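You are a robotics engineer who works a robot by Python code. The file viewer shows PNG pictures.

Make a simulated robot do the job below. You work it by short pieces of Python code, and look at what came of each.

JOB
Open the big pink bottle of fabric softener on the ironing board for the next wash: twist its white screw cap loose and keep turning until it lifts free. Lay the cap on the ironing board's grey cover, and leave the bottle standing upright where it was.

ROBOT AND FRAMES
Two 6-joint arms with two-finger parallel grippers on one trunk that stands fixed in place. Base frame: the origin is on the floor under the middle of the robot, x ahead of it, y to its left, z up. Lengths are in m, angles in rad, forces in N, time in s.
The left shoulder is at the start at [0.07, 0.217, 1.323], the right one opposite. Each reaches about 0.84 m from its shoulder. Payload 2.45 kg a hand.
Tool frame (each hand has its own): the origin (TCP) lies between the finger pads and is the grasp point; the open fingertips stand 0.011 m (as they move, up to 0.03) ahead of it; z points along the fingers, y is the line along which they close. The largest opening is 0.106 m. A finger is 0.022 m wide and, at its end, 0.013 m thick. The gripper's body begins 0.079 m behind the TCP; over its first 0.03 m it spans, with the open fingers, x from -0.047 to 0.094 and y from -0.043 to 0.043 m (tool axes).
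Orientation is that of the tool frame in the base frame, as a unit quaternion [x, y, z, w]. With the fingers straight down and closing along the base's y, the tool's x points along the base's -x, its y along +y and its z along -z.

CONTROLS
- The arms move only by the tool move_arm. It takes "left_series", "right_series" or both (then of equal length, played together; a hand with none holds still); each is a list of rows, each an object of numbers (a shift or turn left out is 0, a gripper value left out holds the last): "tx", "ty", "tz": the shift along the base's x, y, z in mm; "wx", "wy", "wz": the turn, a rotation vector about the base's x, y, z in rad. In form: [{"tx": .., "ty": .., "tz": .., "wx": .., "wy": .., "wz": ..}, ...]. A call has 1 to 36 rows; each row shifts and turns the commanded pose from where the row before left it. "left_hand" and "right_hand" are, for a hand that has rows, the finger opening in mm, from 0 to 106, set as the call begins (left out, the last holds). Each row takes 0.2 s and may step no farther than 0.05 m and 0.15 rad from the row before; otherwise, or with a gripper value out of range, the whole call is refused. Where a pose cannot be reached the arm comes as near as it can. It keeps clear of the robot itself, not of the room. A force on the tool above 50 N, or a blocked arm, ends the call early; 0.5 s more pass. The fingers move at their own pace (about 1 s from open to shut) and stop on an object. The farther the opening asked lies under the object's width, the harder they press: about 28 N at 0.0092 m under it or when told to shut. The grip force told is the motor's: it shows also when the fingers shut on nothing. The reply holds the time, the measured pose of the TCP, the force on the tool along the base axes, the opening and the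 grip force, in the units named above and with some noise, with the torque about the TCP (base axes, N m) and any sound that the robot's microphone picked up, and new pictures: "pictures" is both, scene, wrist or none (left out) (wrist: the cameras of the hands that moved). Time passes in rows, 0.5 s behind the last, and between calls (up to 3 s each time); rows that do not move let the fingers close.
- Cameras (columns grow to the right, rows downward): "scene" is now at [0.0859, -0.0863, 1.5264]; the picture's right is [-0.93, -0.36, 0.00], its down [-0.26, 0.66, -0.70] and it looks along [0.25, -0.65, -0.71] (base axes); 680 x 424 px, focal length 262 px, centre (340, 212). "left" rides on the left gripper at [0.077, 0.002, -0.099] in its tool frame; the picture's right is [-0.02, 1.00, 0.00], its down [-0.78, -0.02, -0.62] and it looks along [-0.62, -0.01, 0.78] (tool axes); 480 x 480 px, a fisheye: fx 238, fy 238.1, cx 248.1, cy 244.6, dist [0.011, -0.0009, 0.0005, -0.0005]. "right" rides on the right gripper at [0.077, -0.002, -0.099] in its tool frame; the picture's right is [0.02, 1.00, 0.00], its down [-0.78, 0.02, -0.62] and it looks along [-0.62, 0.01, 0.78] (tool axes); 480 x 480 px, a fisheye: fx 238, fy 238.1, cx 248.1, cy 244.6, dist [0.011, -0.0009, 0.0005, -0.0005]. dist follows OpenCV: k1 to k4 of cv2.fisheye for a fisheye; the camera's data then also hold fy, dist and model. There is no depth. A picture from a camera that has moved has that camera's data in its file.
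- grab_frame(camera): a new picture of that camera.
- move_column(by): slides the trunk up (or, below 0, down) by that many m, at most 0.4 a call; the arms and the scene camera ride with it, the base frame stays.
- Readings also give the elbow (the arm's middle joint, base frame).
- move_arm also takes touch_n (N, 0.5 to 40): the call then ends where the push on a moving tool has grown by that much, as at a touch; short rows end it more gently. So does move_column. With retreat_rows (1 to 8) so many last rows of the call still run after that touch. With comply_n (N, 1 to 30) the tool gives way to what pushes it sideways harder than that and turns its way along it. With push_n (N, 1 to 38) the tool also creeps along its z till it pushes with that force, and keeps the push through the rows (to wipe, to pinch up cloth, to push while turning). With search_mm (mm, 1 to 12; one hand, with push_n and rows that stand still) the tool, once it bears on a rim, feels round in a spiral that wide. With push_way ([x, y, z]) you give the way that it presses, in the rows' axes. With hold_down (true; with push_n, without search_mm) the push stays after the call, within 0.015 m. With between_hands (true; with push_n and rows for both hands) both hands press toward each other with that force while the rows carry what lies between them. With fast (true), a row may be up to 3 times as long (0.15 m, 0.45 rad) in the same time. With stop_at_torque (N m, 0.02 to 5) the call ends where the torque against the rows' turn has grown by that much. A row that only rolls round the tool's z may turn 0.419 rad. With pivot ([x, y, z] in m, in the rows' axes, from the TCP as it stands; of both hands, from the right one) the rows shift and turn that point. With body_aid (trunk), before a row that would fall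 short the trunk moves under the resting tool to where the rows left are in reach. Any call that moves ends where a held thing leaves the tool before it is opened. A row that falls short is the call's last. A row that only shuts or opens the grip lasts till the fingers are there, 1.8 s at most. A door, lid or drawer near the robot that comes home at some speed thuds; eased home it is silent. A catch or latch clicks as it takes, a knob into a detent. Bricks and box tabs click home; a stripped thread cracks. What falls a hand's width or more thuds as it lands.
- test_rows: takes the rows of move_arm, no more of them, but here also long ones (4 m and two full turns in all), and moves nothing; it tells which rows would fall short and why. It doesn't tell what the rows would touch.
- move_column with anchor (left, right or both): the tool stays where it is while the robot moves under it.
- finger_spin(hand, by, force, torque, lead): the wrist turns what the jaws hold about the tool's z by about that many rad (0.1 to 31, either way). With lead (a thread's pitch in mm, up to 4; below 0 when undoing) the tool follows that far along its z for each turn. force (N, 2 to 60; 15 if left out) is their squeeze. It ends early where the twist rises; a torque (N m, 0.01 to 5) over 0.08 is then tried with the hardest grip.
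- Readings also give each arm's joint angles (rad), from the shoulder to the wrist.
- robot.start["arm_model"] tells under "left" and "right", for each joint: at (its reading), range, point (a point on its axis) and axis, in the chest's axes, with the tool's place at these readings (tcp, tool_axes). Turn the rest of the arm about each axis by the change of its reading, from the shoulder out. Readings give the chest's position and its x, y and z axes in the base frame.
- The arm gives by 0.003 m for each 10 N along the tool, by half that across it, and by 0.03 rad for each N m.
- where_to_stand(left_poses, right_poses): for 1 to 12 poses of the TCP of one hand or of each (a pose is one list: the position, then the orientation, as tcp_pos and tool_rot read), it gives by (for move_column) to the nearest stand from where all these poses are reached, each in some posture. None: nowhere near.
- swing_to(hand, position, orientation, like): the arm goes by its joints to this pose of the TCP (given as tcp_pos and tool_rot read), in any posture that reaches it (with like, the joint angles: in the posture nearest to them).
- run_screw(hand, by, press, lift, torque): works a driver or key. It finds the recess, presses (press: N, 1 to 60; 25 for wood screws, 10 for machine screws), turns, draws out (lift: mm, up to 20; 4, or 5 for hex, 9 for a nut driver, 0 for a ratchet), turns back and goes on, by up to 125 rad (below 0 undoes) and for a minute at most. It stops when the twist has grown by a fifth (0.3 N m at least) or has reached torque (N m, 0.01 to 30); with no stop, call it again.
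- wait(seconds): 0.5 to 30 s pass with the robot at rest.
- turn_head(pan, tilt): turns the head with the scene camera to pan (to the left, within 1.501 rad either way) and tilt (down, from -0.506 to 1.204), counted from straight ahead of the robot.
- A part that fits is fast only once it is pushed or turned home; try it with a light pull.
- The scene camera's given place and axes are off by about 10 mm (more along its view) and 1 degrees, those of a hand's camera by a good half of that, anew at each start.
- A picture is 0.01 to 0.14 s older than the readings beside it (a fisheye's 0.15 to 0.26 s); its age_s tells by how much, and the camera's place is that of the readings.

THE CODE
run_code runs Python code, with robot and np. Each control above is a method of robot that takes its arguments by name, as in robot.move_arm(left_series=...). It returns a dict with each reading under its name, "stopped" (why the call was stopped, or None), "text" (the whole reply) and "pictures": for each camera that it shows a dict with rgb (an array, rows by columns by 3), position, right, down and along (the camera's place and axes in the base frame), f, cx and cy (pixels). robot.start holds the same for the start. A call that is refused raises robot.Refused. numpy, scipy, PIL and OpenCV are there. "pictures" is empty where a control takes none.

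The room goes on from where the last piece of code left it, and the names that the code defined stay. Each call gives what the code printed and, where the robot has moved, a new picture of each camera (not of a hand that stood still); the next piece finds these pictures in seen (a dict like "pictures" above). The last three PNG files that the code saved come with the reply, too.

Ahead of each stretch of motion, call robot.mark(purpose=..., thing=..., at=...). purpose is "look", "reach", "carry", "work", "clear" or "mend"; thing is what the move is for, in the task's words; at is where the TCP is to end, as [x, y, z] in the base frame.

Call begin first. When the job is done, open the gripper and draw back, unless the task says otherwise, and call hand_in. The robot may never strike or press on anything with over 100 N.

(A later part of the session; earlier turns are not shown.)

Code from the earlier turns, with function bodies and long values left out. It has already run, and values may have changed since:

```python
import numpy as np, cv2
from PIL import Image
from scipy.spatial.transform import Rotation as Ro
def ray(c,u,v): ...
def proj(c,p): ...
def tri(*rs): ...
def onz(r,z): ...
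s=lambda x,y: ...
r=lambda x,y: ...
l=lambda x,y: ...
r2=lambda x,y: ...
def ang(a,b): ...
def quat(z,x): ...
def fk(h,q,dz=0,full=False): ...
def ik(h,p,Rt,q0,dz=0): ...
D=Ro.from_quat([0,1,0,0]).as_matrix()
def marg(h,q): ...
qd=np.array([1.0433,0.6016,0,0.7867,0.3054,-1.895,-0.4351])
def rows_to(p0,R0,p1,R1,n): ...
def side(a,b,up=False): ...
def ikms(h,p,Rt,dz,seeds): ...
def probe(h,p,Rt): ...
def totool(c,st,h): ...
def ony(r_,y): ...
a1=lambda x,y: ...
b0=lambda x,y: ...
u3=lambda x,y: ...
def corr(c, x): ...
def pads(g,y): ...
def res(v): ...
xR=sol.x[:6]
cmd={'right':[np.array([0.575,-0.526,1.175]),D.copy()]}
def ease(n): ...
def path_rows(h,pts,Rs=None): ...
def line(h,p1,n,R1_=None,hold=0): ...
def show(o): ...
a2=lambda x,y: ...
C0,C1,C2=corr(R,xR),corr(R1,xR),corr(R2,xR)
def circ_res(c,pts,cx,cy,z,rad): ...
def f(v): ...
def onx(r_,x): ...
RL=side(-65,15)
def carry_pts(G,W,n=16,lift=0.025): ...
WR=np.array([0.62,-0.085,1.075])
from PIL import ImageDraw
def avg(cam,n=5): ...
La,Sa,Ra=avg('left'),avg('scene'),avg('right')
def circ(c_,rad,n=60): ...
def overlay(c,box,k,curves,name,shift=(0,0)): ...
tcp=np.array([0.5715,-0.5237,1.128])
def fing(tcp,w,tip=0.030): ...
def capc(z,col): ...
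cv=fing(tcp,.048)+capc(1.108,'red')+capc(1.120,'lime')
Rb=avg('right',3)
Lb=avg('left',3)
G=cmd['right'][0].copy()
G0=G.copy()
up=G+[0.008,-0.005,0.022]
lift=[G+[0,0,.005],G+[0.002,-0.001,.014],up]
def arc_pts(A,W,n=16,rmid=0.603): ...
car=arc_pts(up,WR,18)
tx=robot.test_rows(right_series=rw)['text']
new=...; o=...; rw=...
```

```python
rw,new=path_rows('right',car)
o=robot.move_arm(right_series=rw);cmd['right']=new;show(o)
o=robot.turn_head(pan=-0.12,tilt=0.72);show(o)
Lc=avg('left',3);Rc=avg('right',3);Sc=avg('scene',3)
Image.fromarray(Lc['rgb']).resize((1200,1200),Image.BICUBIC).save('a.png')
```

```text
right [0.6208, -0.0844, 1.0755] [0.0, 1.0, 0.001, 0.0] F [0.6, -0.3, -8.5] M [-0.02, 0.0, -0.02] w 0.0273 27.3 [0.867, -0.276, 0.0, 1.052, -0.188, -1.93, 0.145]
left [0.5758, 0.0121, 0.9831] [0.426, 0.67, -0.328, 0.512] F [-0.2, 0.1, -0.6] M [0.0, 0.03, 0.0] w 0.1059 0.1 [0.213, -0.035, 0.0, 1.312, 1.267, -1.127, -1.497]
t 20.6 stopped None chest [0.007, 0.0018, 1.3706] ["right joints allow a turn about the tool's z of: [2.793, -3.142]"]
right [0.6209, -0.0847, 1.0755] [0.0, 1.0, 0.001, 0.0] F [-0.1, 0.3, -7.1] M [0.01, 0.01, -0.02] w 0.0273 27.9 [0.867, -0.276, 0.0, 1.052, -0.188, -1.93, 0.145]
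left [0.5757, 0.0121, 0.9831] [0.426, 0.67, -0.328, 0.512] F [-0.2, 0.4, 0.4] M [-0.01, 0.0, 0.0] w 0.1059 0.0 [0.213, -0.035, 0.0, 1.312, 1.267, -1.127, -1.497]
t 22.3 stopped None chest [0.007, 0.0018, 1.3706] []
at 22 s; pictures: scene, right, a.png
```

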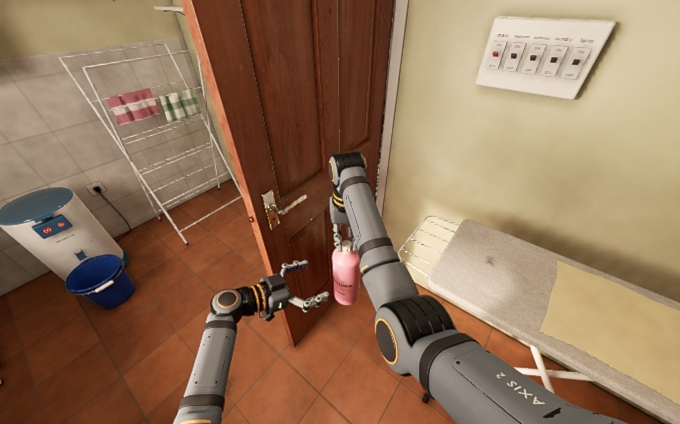

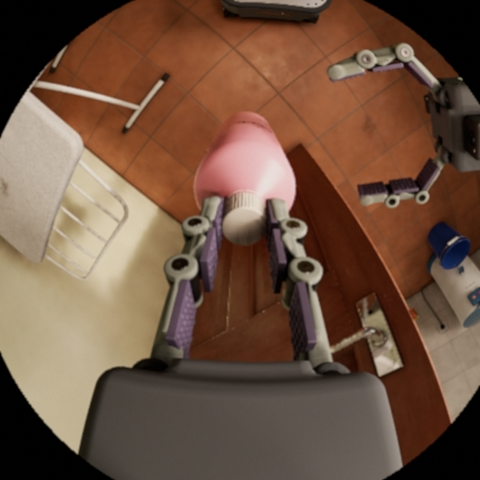

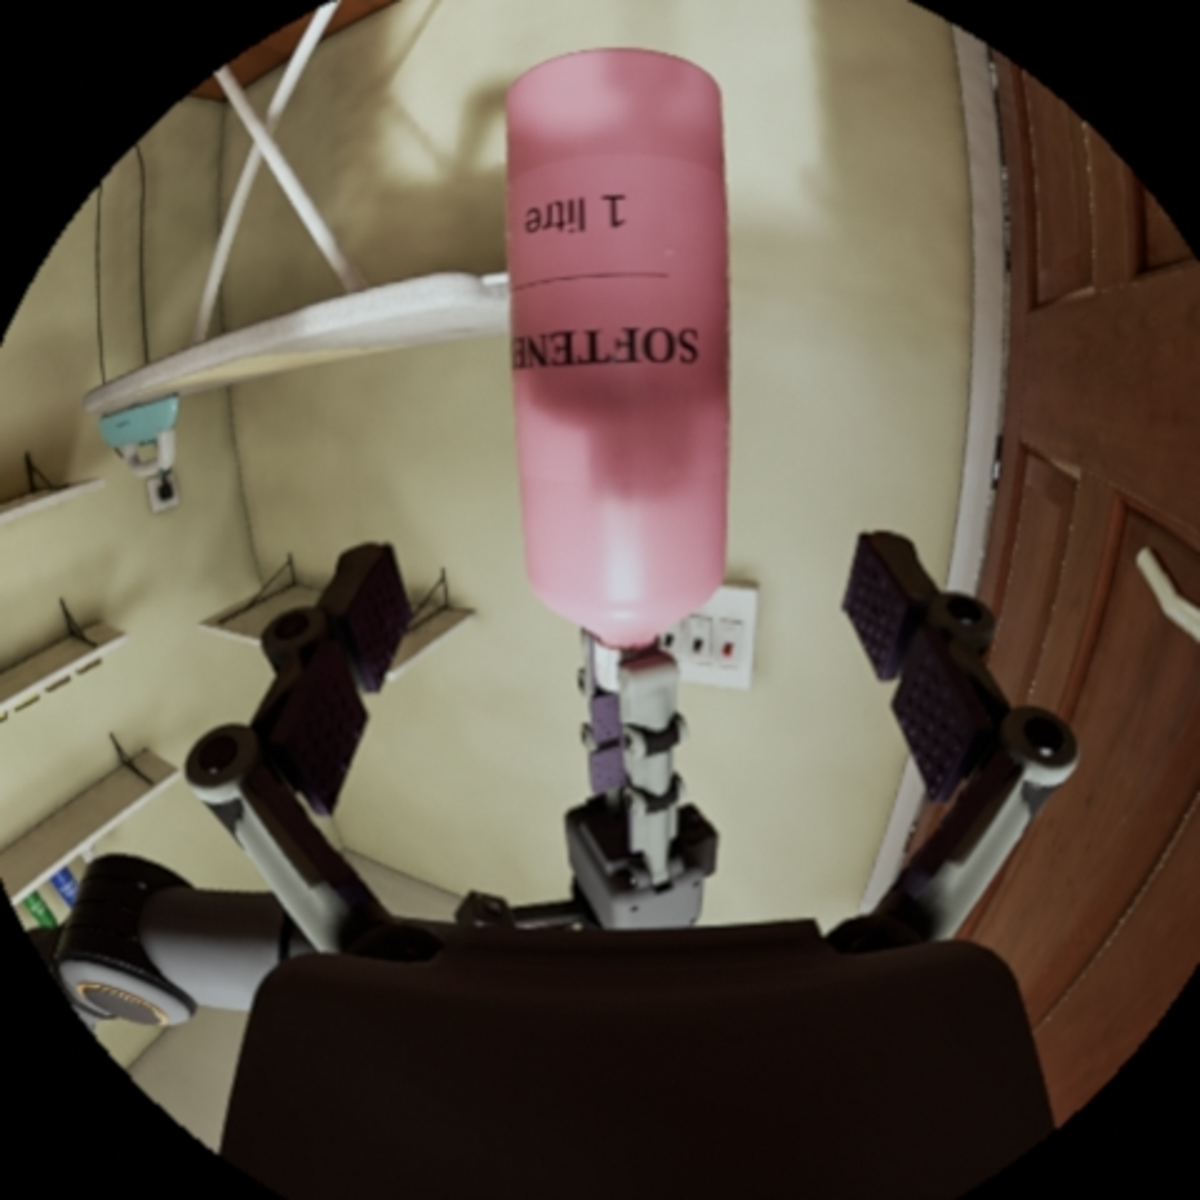

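```python
ax=np.array([0.6208,-0.0846])
for (ul,ur,v) in ((507,722,110),(510,728,250),(516,730,400),(525,726,560)):
    ra=ray(Lc,ul/2.5-.5,v/2.5-.5);rb=ray(Lc,ur/2.5-.5,v/2.5-.5)
    ds=[]
    for o_,d in(ra,rb):
        dh=d[:2]/np.linalg.norm(d[:2]);rel=ax-o_[:2];ds.append(dh[0]*rel[1]-dh[1]*rel[0]);zz=o_[2]+d[2]/np.linalg.norm(d[:2])*(rel@dh)
    print(round(zz,3),np.array(ds),'dia',abs(ds[0]-ds[1]),'off',np.mean(ds))
cv=[(circ([*ax,z],.0385),'cyan') for z in(0.82,0.955,1.015)]+[(circ([*ax,z],.014),'lime') for z in(1.045,1.065)]
overlay(Lc,(180,0,320,300),4,cv,'a.png')
Image.fromarray(Sc['rgb']).crop((400,200,600,350)).resize((1200,900),Image.BICUBIC).save('b.png')
Image.fromarray(Lc['rgb']).crop((220,235,290,305)).resize((1120,1120),Image.BICUBIC).save('c.png')
print(onz(ray(Sc,490,261),0.872))
```

```text
0.835 [ 0.0399 -0.0374] dia 0.07730927557045984 off 0.0012687336682583247
0.891 [ 0.0392 -0.038 ] dia 0.07724433784391396 off 0.0005788106298691593
0.946 [ 0.0389 -0.0388] dia 0.07769225261793294 off 7.25409999032256e-05
1.007 [ 0.0393 -0.0391] dia 0.07835279814095805 off 7.503488316024098e-05
[ 0.6359 -0.5784  0.872 ]
at 22 s; pictures: a.png, b.png, c.png
```

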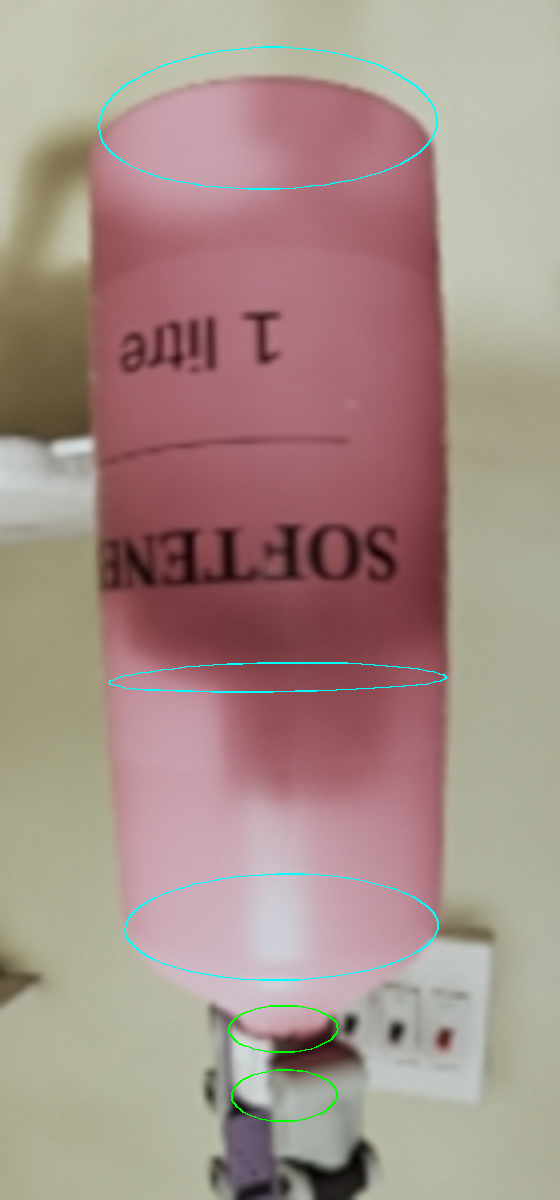

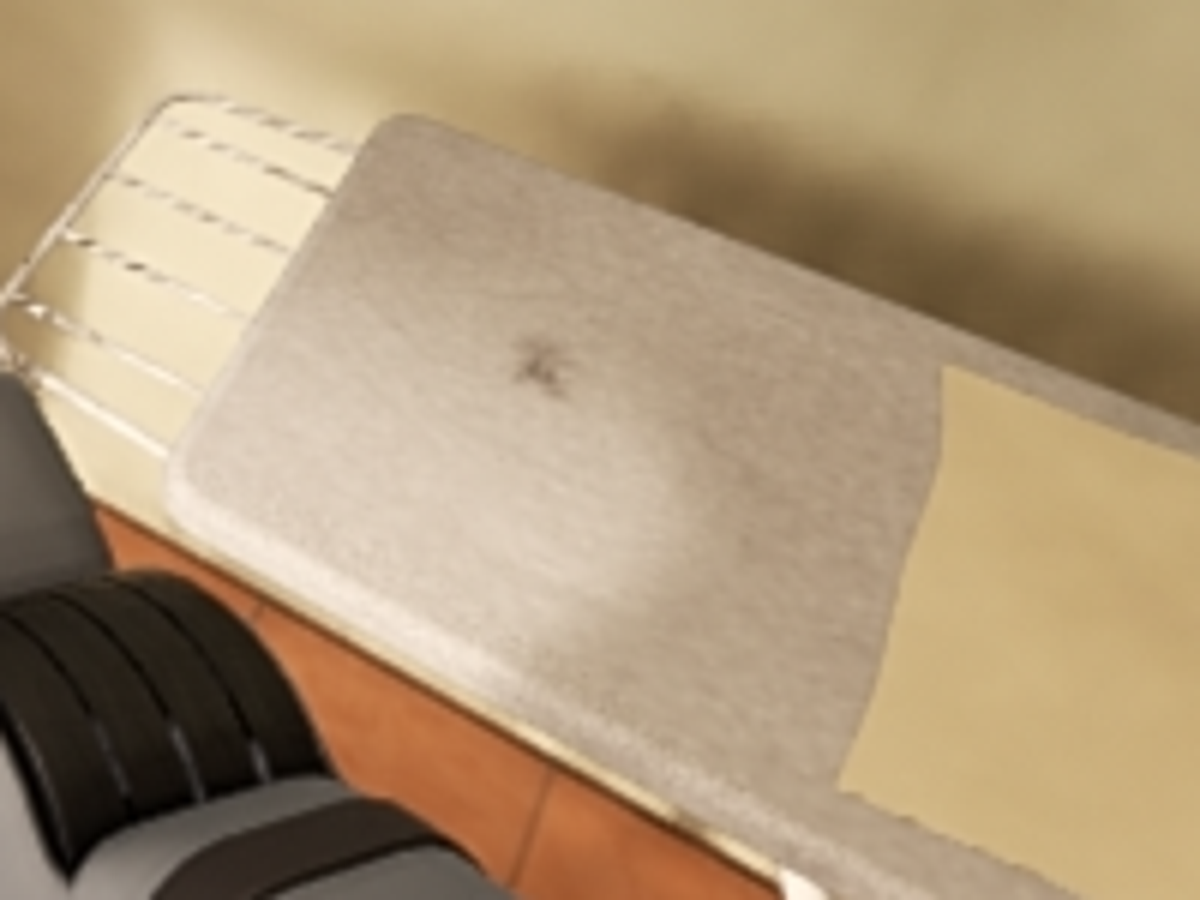

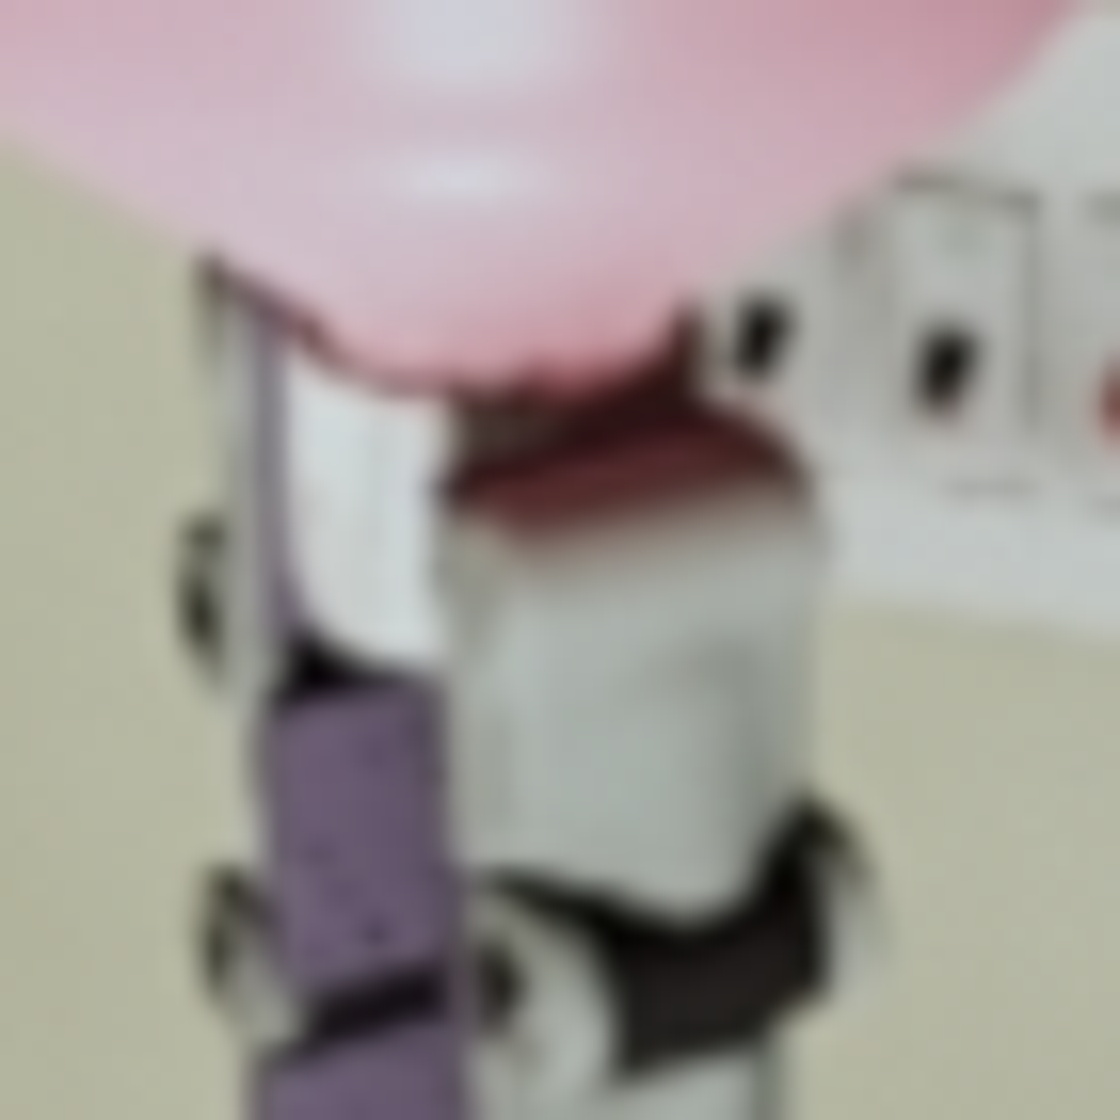

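```python
HL=np.array([0.62,-0.085,0.96])-0.006*RL[:,2]
robot.mark(purpose='reach',thing='body of the fabric softener bottle, to hold it',at=[float(v) for v in HL])
rw,new=line('left',HL,7)
o=robot.move_arm(left_series=rw,left_hand=98);cmd['left']=new;show(o)
if o['stopped'] is None and np.linalg.norm(np.array(o['left_tcp_pos'])-HL)<0.003 and np.linalg.norm(o['left_contact_force'])<3:
    o=robot.move_arm(left_series=[{}],left_hand=60);show(o)
Rd=avg('right',3)
Image.fromarray(Rd['rgb']).crop((140,70,400,300)).resize((1300,1150),Image.BICUBIC).save('a.png')
```

```text
right [0.6207, -0.0847, 1.0751] [0.0, 1.0, 0.001, 0.0] F [1.0, 1.3, -7.0] M [0.03, 0.05, -0.01] w 0.0273 27.8 [0.867, -0.276, 0.0, 1.054, -0.188, -1.93, 0.145]
left [0.6183, -0.0796, 0.9612] [0.426, 0.67, -0.328, 0.511] F [0.2, 0.8, -0.3] M [-0.01, -0.03, 0.0] w 0.0981 0.0 [0.435, -0.204, 0.0, 0.906, 1.211, -0.974, -1.66]
t 24.6 stopped None chest [0.0074, 0.0014, 1.3706] ["left joints allow a turn about the tool's z of: [1.222, -4.538]"]
right [0.6206, -0.0851, 1.0751] [0.001, 1.0, -0.002, -0.002] F [-0.3, -0.6, -7.2] M [-0.16, 0.09, -0.05] w 0.0273 27.4 [0.871, -0.278, 0.0, 1.049, -0.194, -1.932, 0.145]
left [0.617, -0.0797, 0.9608] [0.426, 0.669, -0.326, 0.514] F [0.0, 2.1, -0.3] M [-0.01, -0.05, 0.06] w 0.0782 27.7 [0.429, -0.206, 0.0, 0.911, 1.213, -0.972, -1.667]
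t 25.6 stopped None chest [0.0074, 0.0014, 1.3706] ["left joints allow a turn about the tool's z of: [1.222, -4.538]"]
at 26 s; pictures: scene, left, a.png
```

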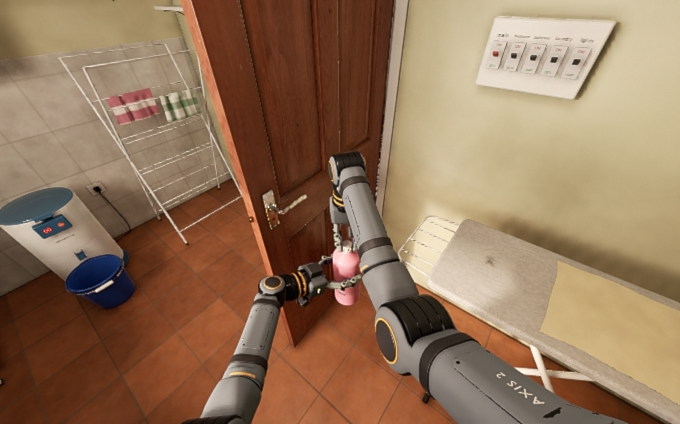

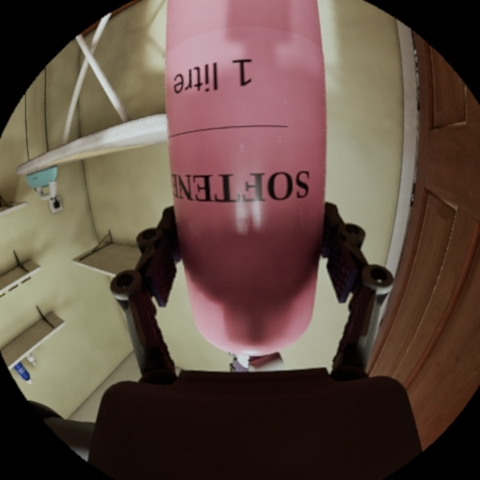

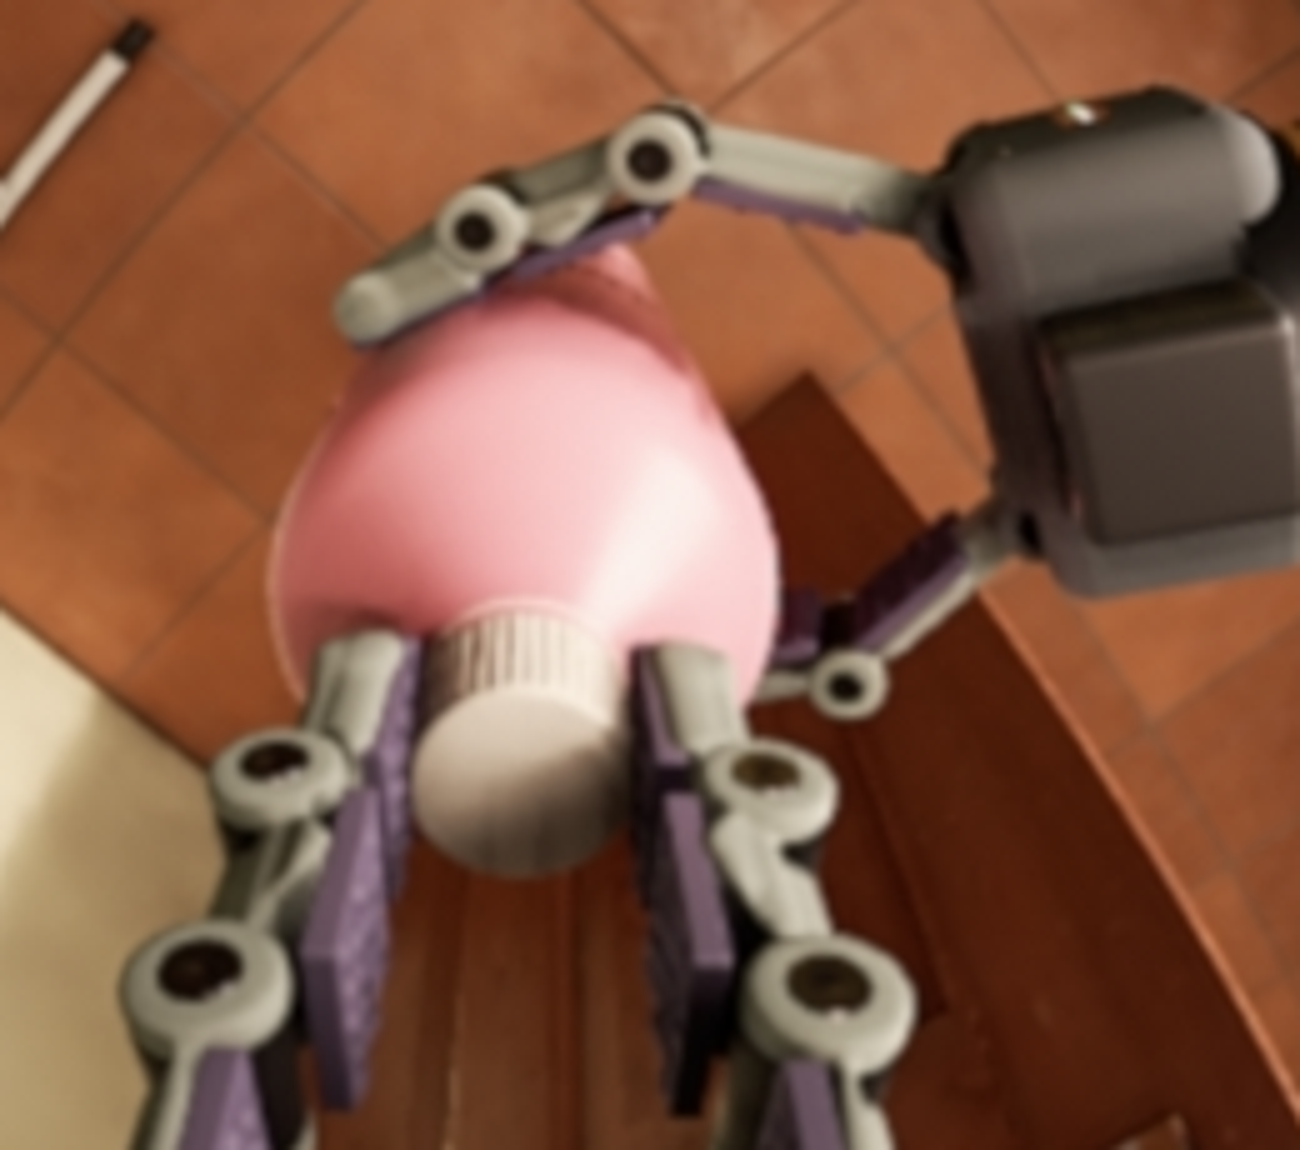

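```python
robot.mark(purpose='work',thing='white screw cap: twist loose until it lifts free',at=[0.62,-0.085,1.082])
o=robot.finger_spin(hand='right',by=-12.6,force=45,torque=1.5,lead=-3);show(o)
Re=avg('right',3);Le=avg('left',2);Se=avg('scene',3)
Image.fromarray(Re['rgb']).crop((120,70,400,320)).resize((1260,1125),Image.BICUBIC).save('a.png')
Image.fromarray(Le['rgb']).resize((960,960),Image.BICUBIC).save('b.png')
Image.fromarray(Se['rgb']).crop((290,200,400,320)).resize((1100,1200),Image.BICUBIC).save('c.png')
```

```text
right [0.6207, -0.0839, 1.0843] [0.985, -0.172, -0.002, 0.007] F [-0.8, -0.7, -0.3] M [-0.04, 0.01, 0.01] w 0.0273 27.2 [0.888, -0.283, 0.0, 1.044, -0.202, -1.95, -2.649]
left [0.6169, -0.08, 0.9603] [0.425, 0.67, -0.326, 0.514] F [1.6, -0.5, -1.5] M [0.07, 0.01, 0.01] w 0.0782 27.9 [0.433, -0.206, 0.0, 0.906, 1.213, -0.974, -1.667]
t 46.3 stopped it has come off its thread and is still held chest [0.0073, 0.0014, 1.3706] ['fingers rolled: -5.934', 'strokes: 3', 'stopped: it has come off its thread and is still held']
at 46 s; pictures: scene, right, a.png, b.png, c.png
```

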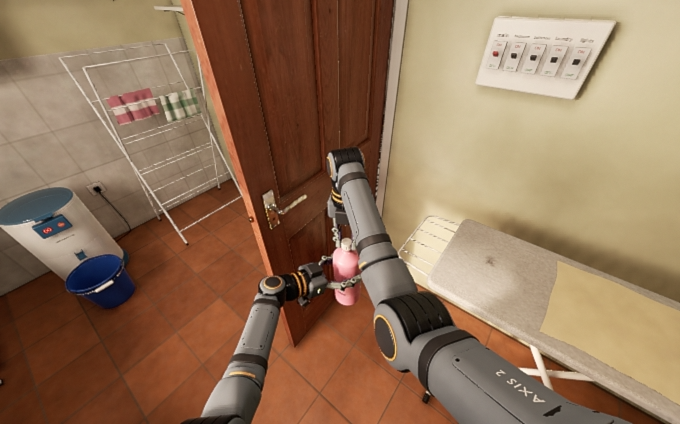

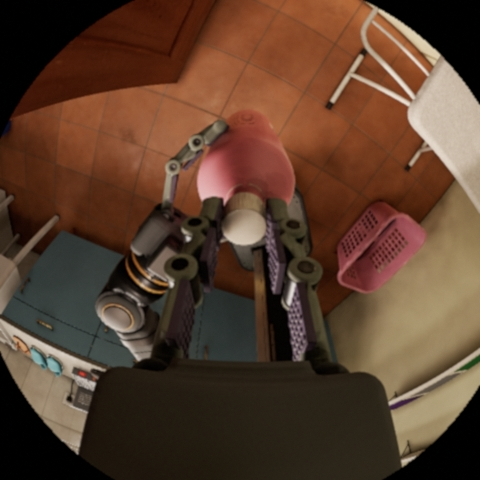

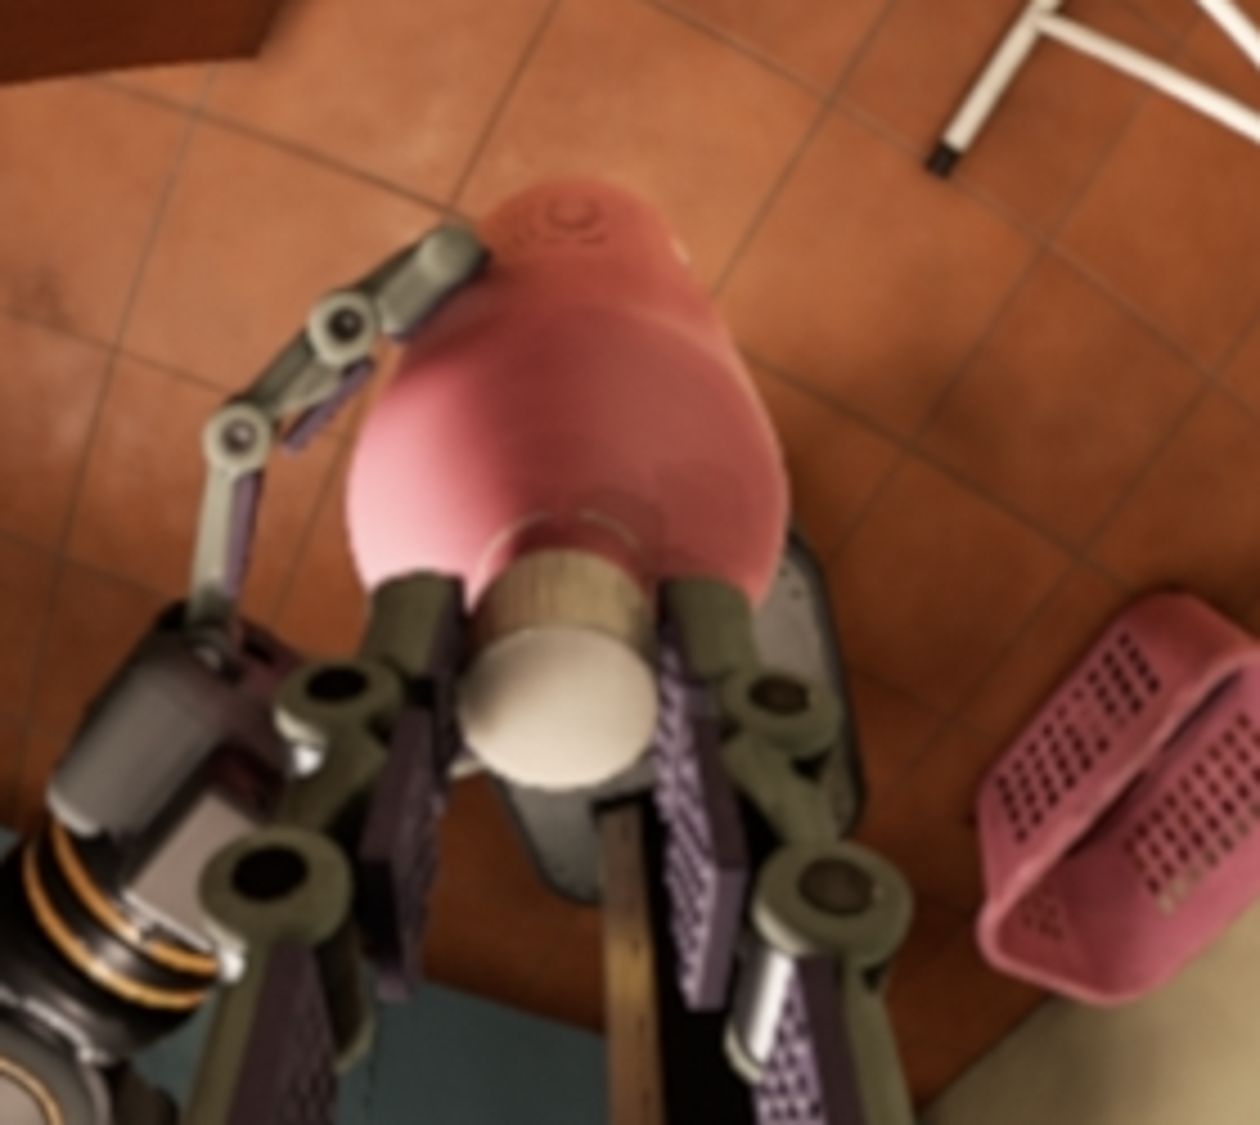

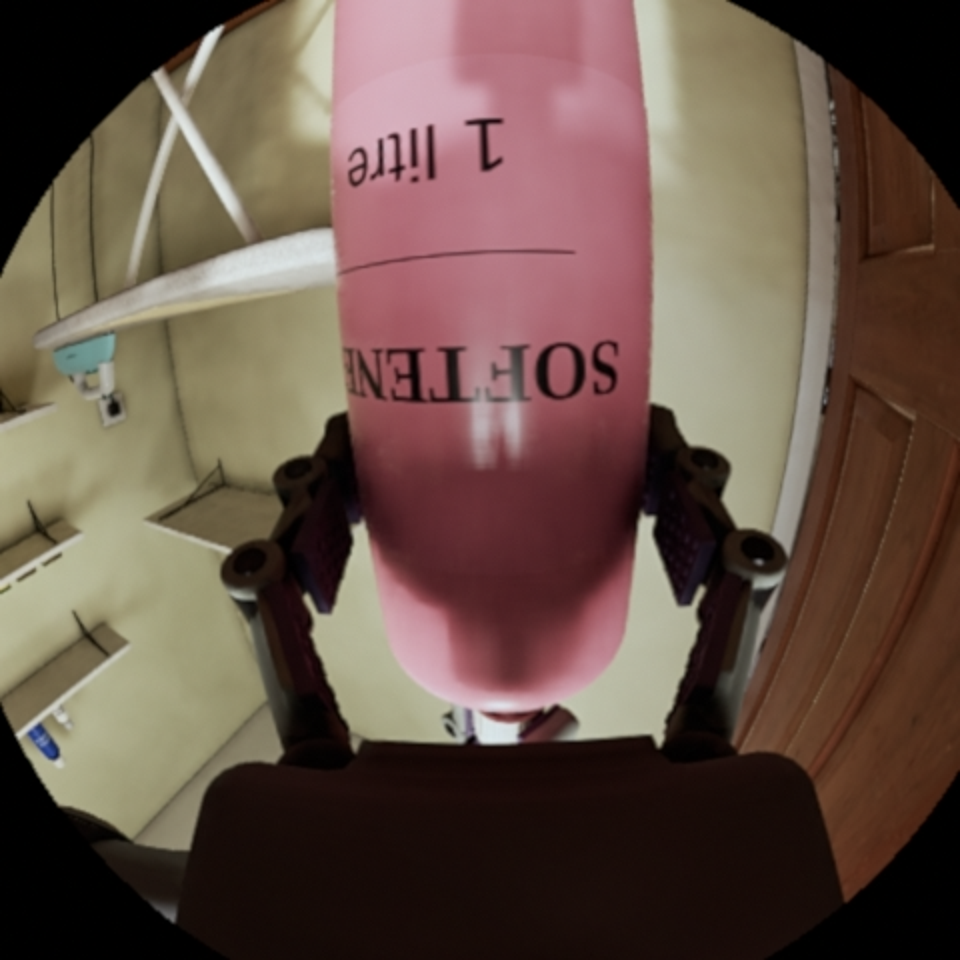

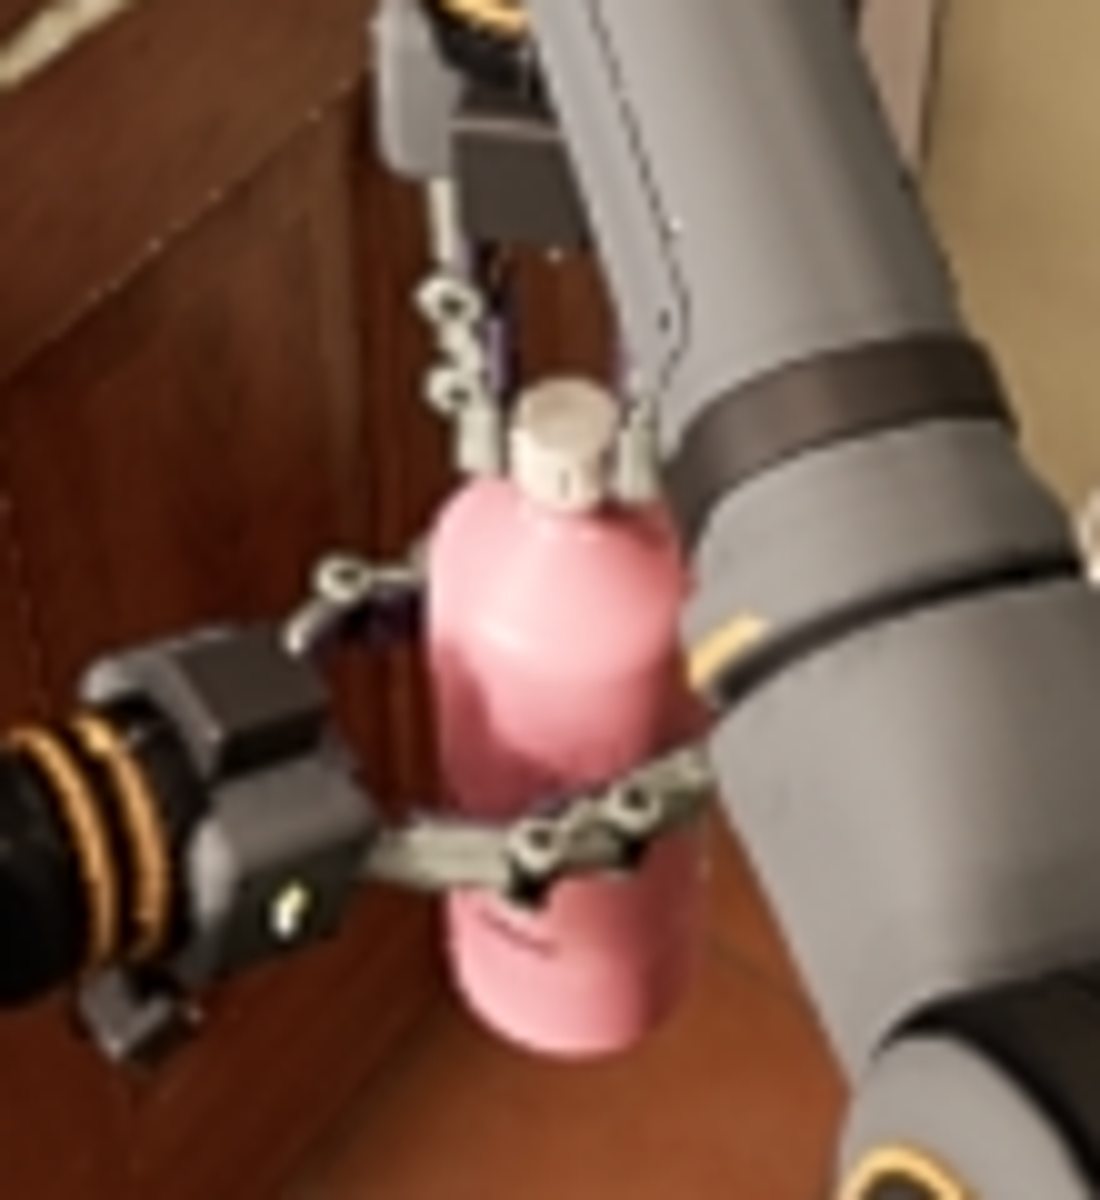

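```python
st_spin=o
g=robot.grab_frame(camera='scene');print(g['text'])
zb=0.882
for nm,p in(('cloth near',(662,100)),('cloth mid',(520,220)),('cloth mid2',(400,370)),('cloth far',(328,487)),('edge1',(700,52)),('edge2',(850,200)),('edge3',(1000,380))):
    q=onz(ray(C1,*u3(*p)),zb);print(nm,q,'along',round((q[0]+q[1])/2**.5,3),'across',round((q[0]-q[1])/2**.5,3))
print('bottle',(G0[0]+G0[1])/2**.5,(G0[0]-G0[1])/2**.5)
CP=np.array([0.495,-0.58,zb])
overlay(C1,(100,0,360,220),5,[(circ(CP,.014),'red'),(circ([G0[0],G0[1],zb],.039),'cyan')],'a.png')
print(ik('right',CP+[0,0,.03],D,qd,0.047))
```

```text
taken
cloth near [ 0.4143 -0.5706  0.882 ] along -0.111 across 0.696
cloth mid [ 0.4754 -0.6438  0.882 ] along -0.119 across 0.791
cloth mid2 [ 0.5524 -0.7208  0.882 ] along -0.119 across 0.9
cloth far [ 0.6198 -0.7845  0.882 ] along -0.116 across 0.993
edge1 [ 0.3873 -0.5526  0.882 ] along -0.117 across 0.665
edge2 [ 0.4659 -0.4757  0.882 ] along -0.007 across 0.666
edge3 [ 0.5553 -0.3848  0.882 ] along 0.121 across 0.665
bottle 0.02969848480983502 0.7696150206434383
(array([ 0.6651,  0.6751,  0.    ,  0.5962,  0.5219, -1.4083, -0.5514]), np.float64(6.2019986509166644e-12))
at 46 s; pictures: a.png
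```

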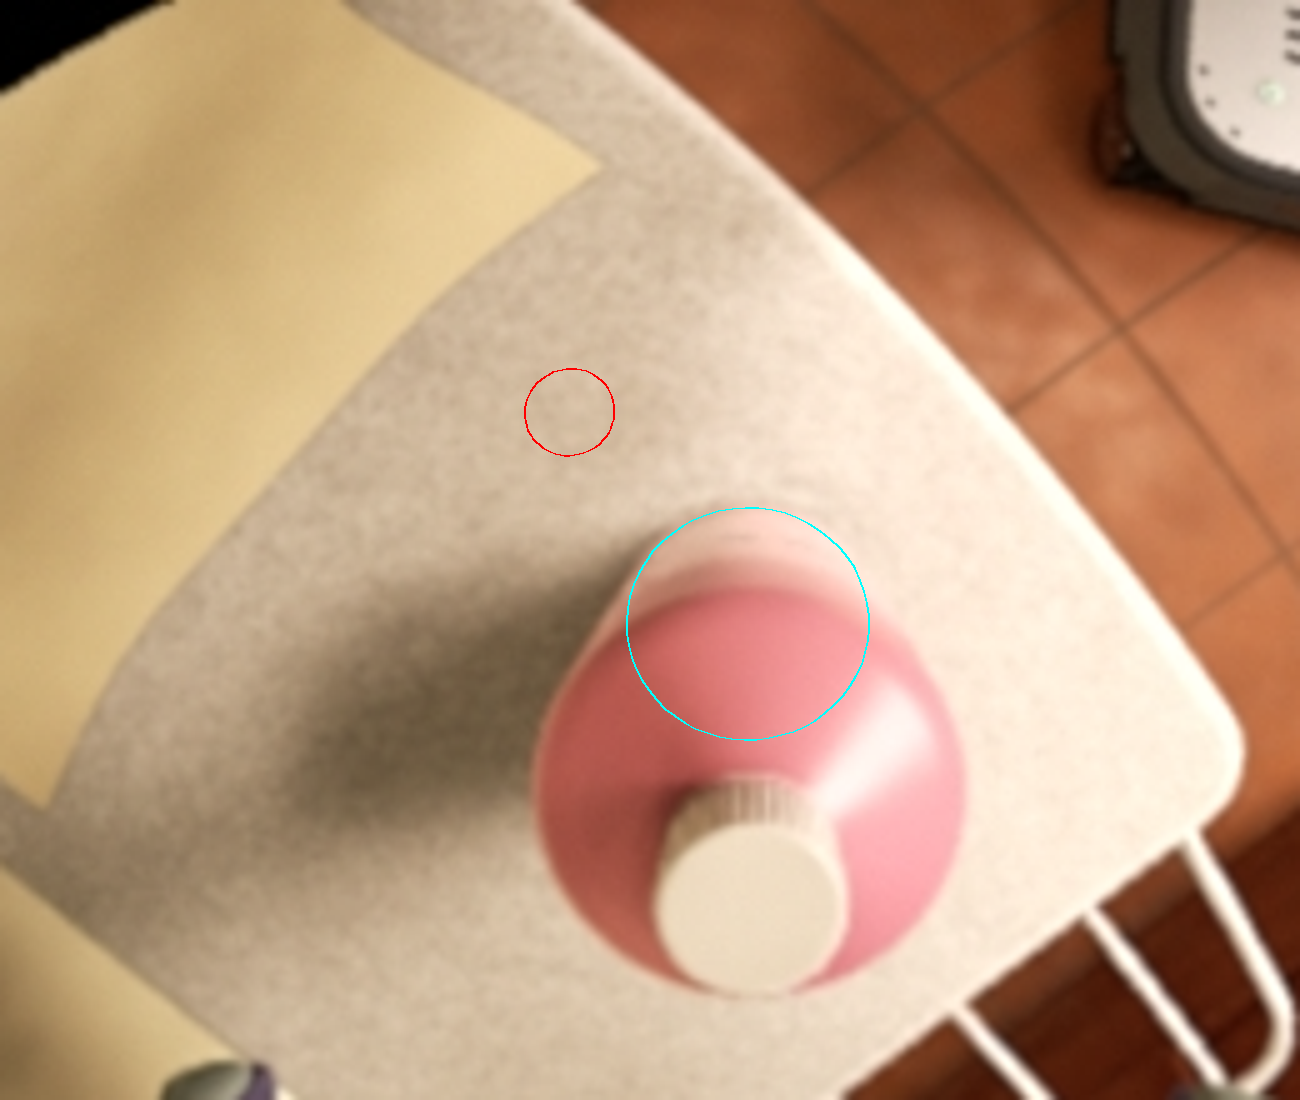

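```python
cmd['right']=[np.array(st_spin['right_tcp_pos'])-[0.0007,0.0004,0.0004],Ro.from_quat(st_spin['right_tool_rot']).as_matrix()]
CP=np.array([0.488,-0.573,0.882])
robot.mark(purpose='carry',thing='white screw cap, to the grey cover of the ironing board',at=[0.488,-0.573,0.915])
rw,new=line('right',cmd['right'][0]+[0,0,.020],3)
print(robot.test_rows(right_series=rw)['text'])
o=robot.move_arm(right_series=rw);cmd['right']=new;show(o)
Rf=avg('right',3);Sf=avg('scene',3)
Image.fromarray(Rf['rgb']).crop((165,120,335,290)).resize((1190,1190),Image.BICUBIC).save('a.png')
Image.fromarray(Sf['rgb']).crop((290,200,400,320)).resize((1100,1200),Image.BICUBIC).save('c.png')
```

```text
every row is in reach
right [0.6224, -0.0848, 1.1046] [0.985, -0.172, -0.001, 0.007] F [1.5, -0.8, -0.2] M [-0.03, 0.02, 0.0] w 0.0273 28.1 [0.916, -0.283, 0.0, 1.059, -0.201, -1.991, -2.651]
left [0.6168, -0.0799, 0.9604] [0.425, 0.67, -0.326, 0.514] F [0.9, -0.1, -1.1] M [0.09, 0.04, 0.0] w 0.0782 28.3 [0.433, -0.206, 0.0, 0.906, 1.213, -0.974, -1.667]
t 47.3 stopped None chest [0.0073, 0.0015, 1.3706] ["right joints allow a turn about the tool's z of: [5.585, -0.349]"]
at 47 s; pictures: scene, right, a.png, c.png
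```

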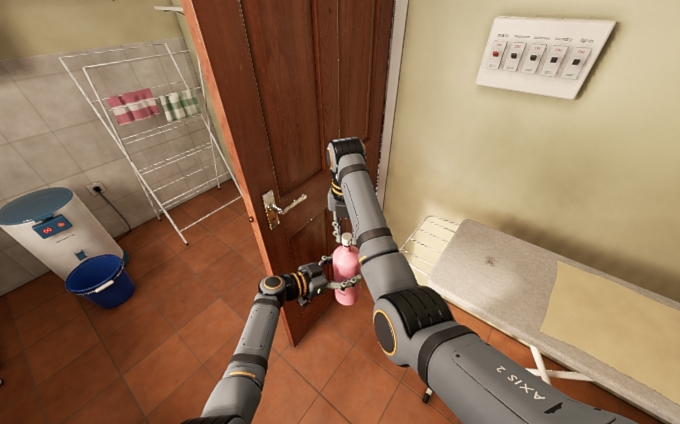

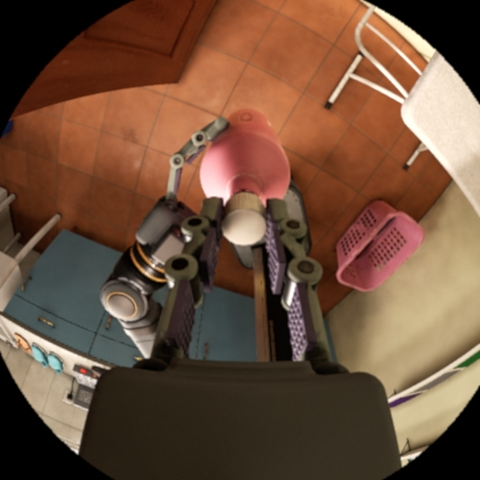

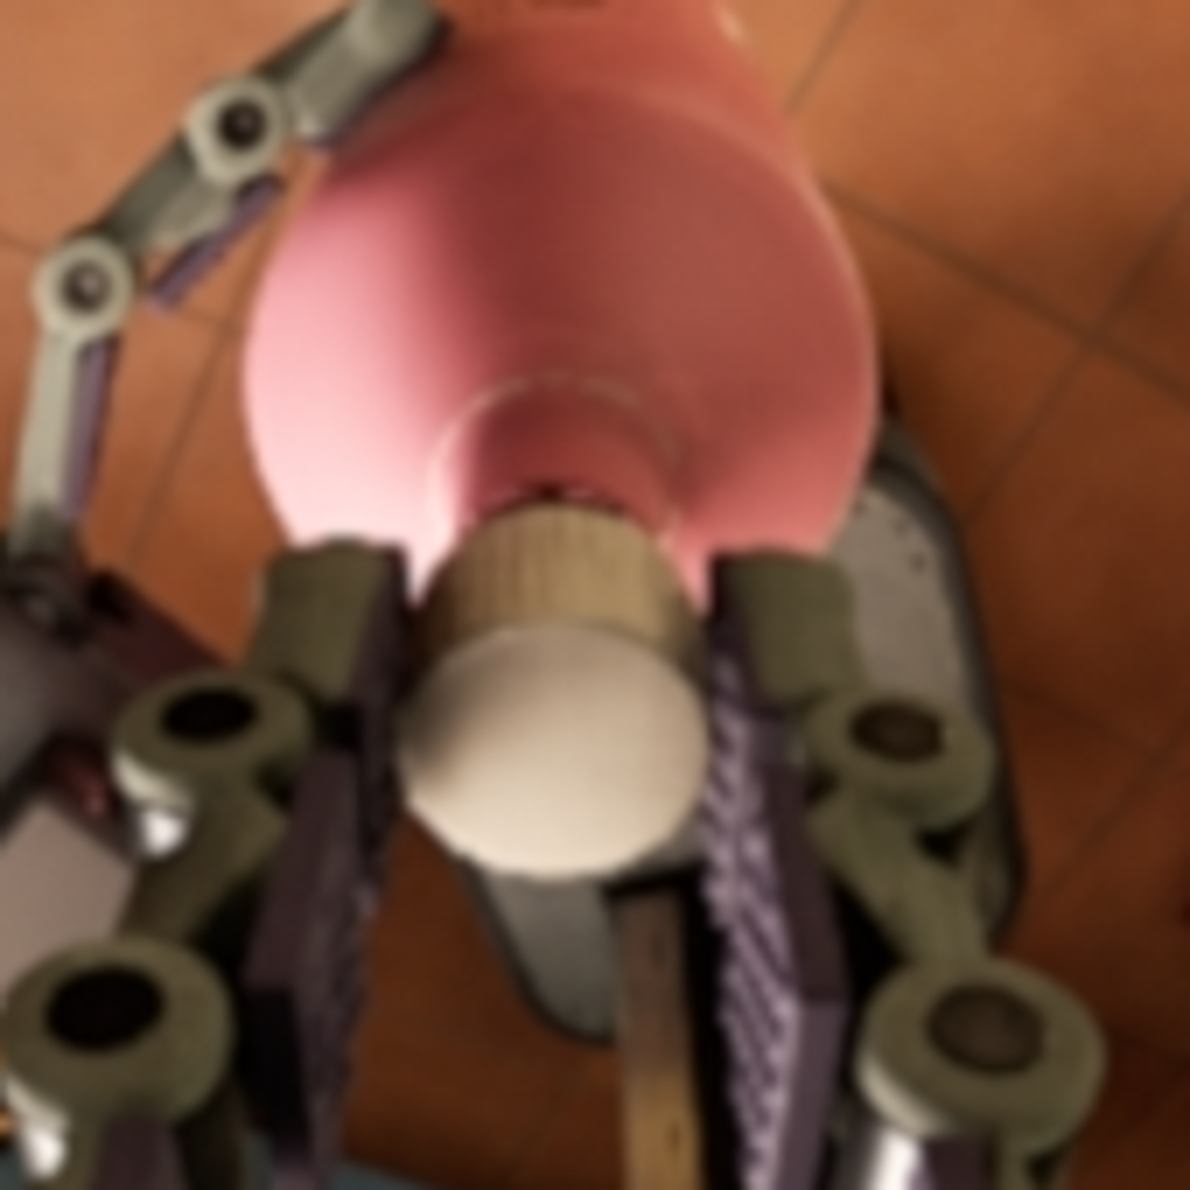

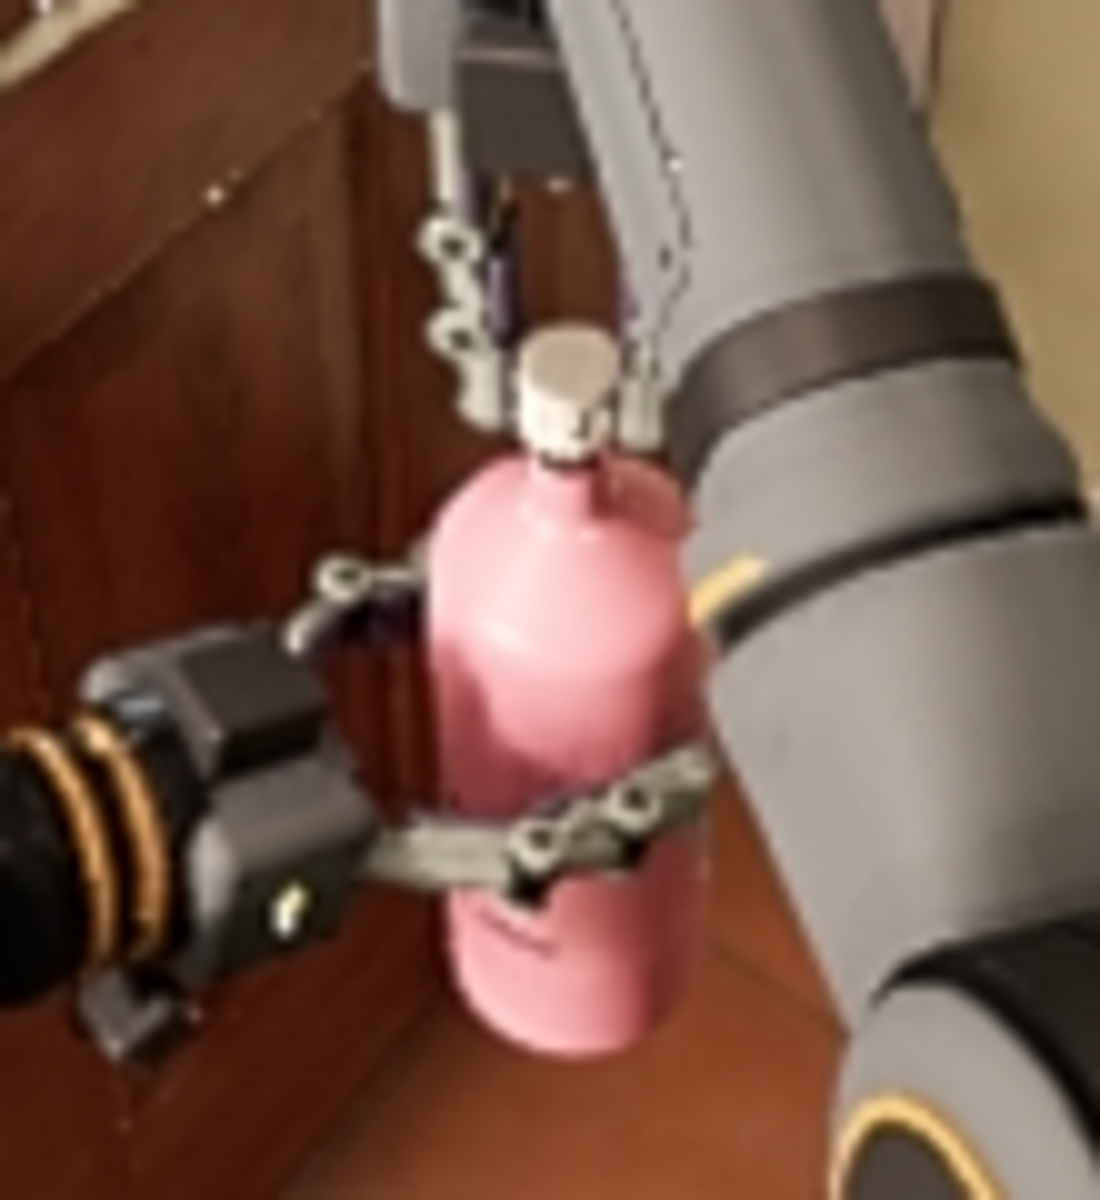

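```python
DY=Ro.from_rotvec([0,0,np.pi/2]).as_matrix()@D
def bez(Ps,n):
    Ps=[np.array(p,float) for p in Ps];t=np.linspace(0,1,400)[:,None]
    B=(1-t)**3*Ps[0]+3*(1-t)**2*t*Ps[1]+3*(1-t)*t**2*Ps[2]+t**3*Ps[3]
    sl=np.r_[0,np.cumsum(np.linalg.norm(np.diff(B,axis=0),axis=1))];sl/=sl[-1]
    return [np.array([np.interp(e,sl,B[:,k]) for k in range(3)]) for e in ease(n)[1:]]
n=17
pts=bez([cmd['right'][0],[0.665,-0.27,1.115],[0.51,-0.555,1.03],[0.488,-0.573,0.935]],n)
w=Ro.from_matrix(DY@cmd['right'][1].T).as_rotvec();print(w)
Rs=[Ro.from_rotvec(w*t).as_matrix()@cmd['right'][1] for t in ease(n)[1:]]
rw,new=path_rows('right',pts,Rs)
print(np.array(pts),max(np.linalg.norm([r_['tx'],r_['ty'],r_['tz']]) for r_ in rw))
tx=robot.test_rows(right_series=rw+[dict(tz=-25.)])['text'];print(tx)
if 'every row' in tx and max(np.linalg.norm([r_['tx'],r_['ty'],r_['tz']]) for r_ in rw)<50:
    o=robot.move_arm(right_series=rw);cmd['right']=new;show(o)
    Sg=avg('scene',3)
    Image.fromarray(Sg['rgb']).crop((300,200,400,320)).resize((1000,1200),Image.BICUBIC).save('c.png')
```

```text
[ 0.0075 -0.0136 -1.225 ]
[[ 0.6213 -0.0898  1.1042]
 [ 0.6242 -0.1055  1.1047]
 [ 0.6271 -0.1302  1.1048]
 [ 0.6281 -0.1626  1.1034]
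 [ 0.626  -0.2011  1.1001]
 [ 0.6202 -0.2439  1.0944]
 [ 0.6108 -0.2892  1.0862]
 [ 0.5981 -0.3353  1.0756]
 [ 0.583  -0.3809  1.0626]
 [ 0.5663 -0.4245  1.0476]
 [ 0.5489 -0.4647  1.0307]
 [ 0.5319 -0.5002  1.0123]
 [ 0.5163 -0.5298  0.9927]
 [ 0.5034 -0.5519  0.9728]
 [ 0.4942 -0.5657  0.9542]
 [ 0.4894 -0.5717  0.9403]
 [ 0.488  -0.573   0.935 ]] 49.72379899985436
every row is in reach
right [0.4897, -0.5755, 0.9352] [0.708, -0.707, 0.002, 0.002] F [0.1, -0.1, -1.0] M [0.01, -0.03, 0.03] w 0.0273 28.3 [0.499, 0.74, 0.0, 0.888, 0.63, -1.525, -2.012]
left [0.6158, -0.0808, 0.9612] [0.425, 0.67, -0.326, 0.514] F [0.3, 0.0, -1.1] M [0.03, 0.04, 0.0] w 0.0782 28.0 [0.435, -0.202, 0.0, 0.902, 1.216, -0.974, -1.669]
t 52.0 stopped None chest [0.0051, -0.0031, 1.3704] ["right joints allow a turn about the tool's z of: [4.887, -0.873]"]
at 52 s; pictures: scene, right, c.png
```

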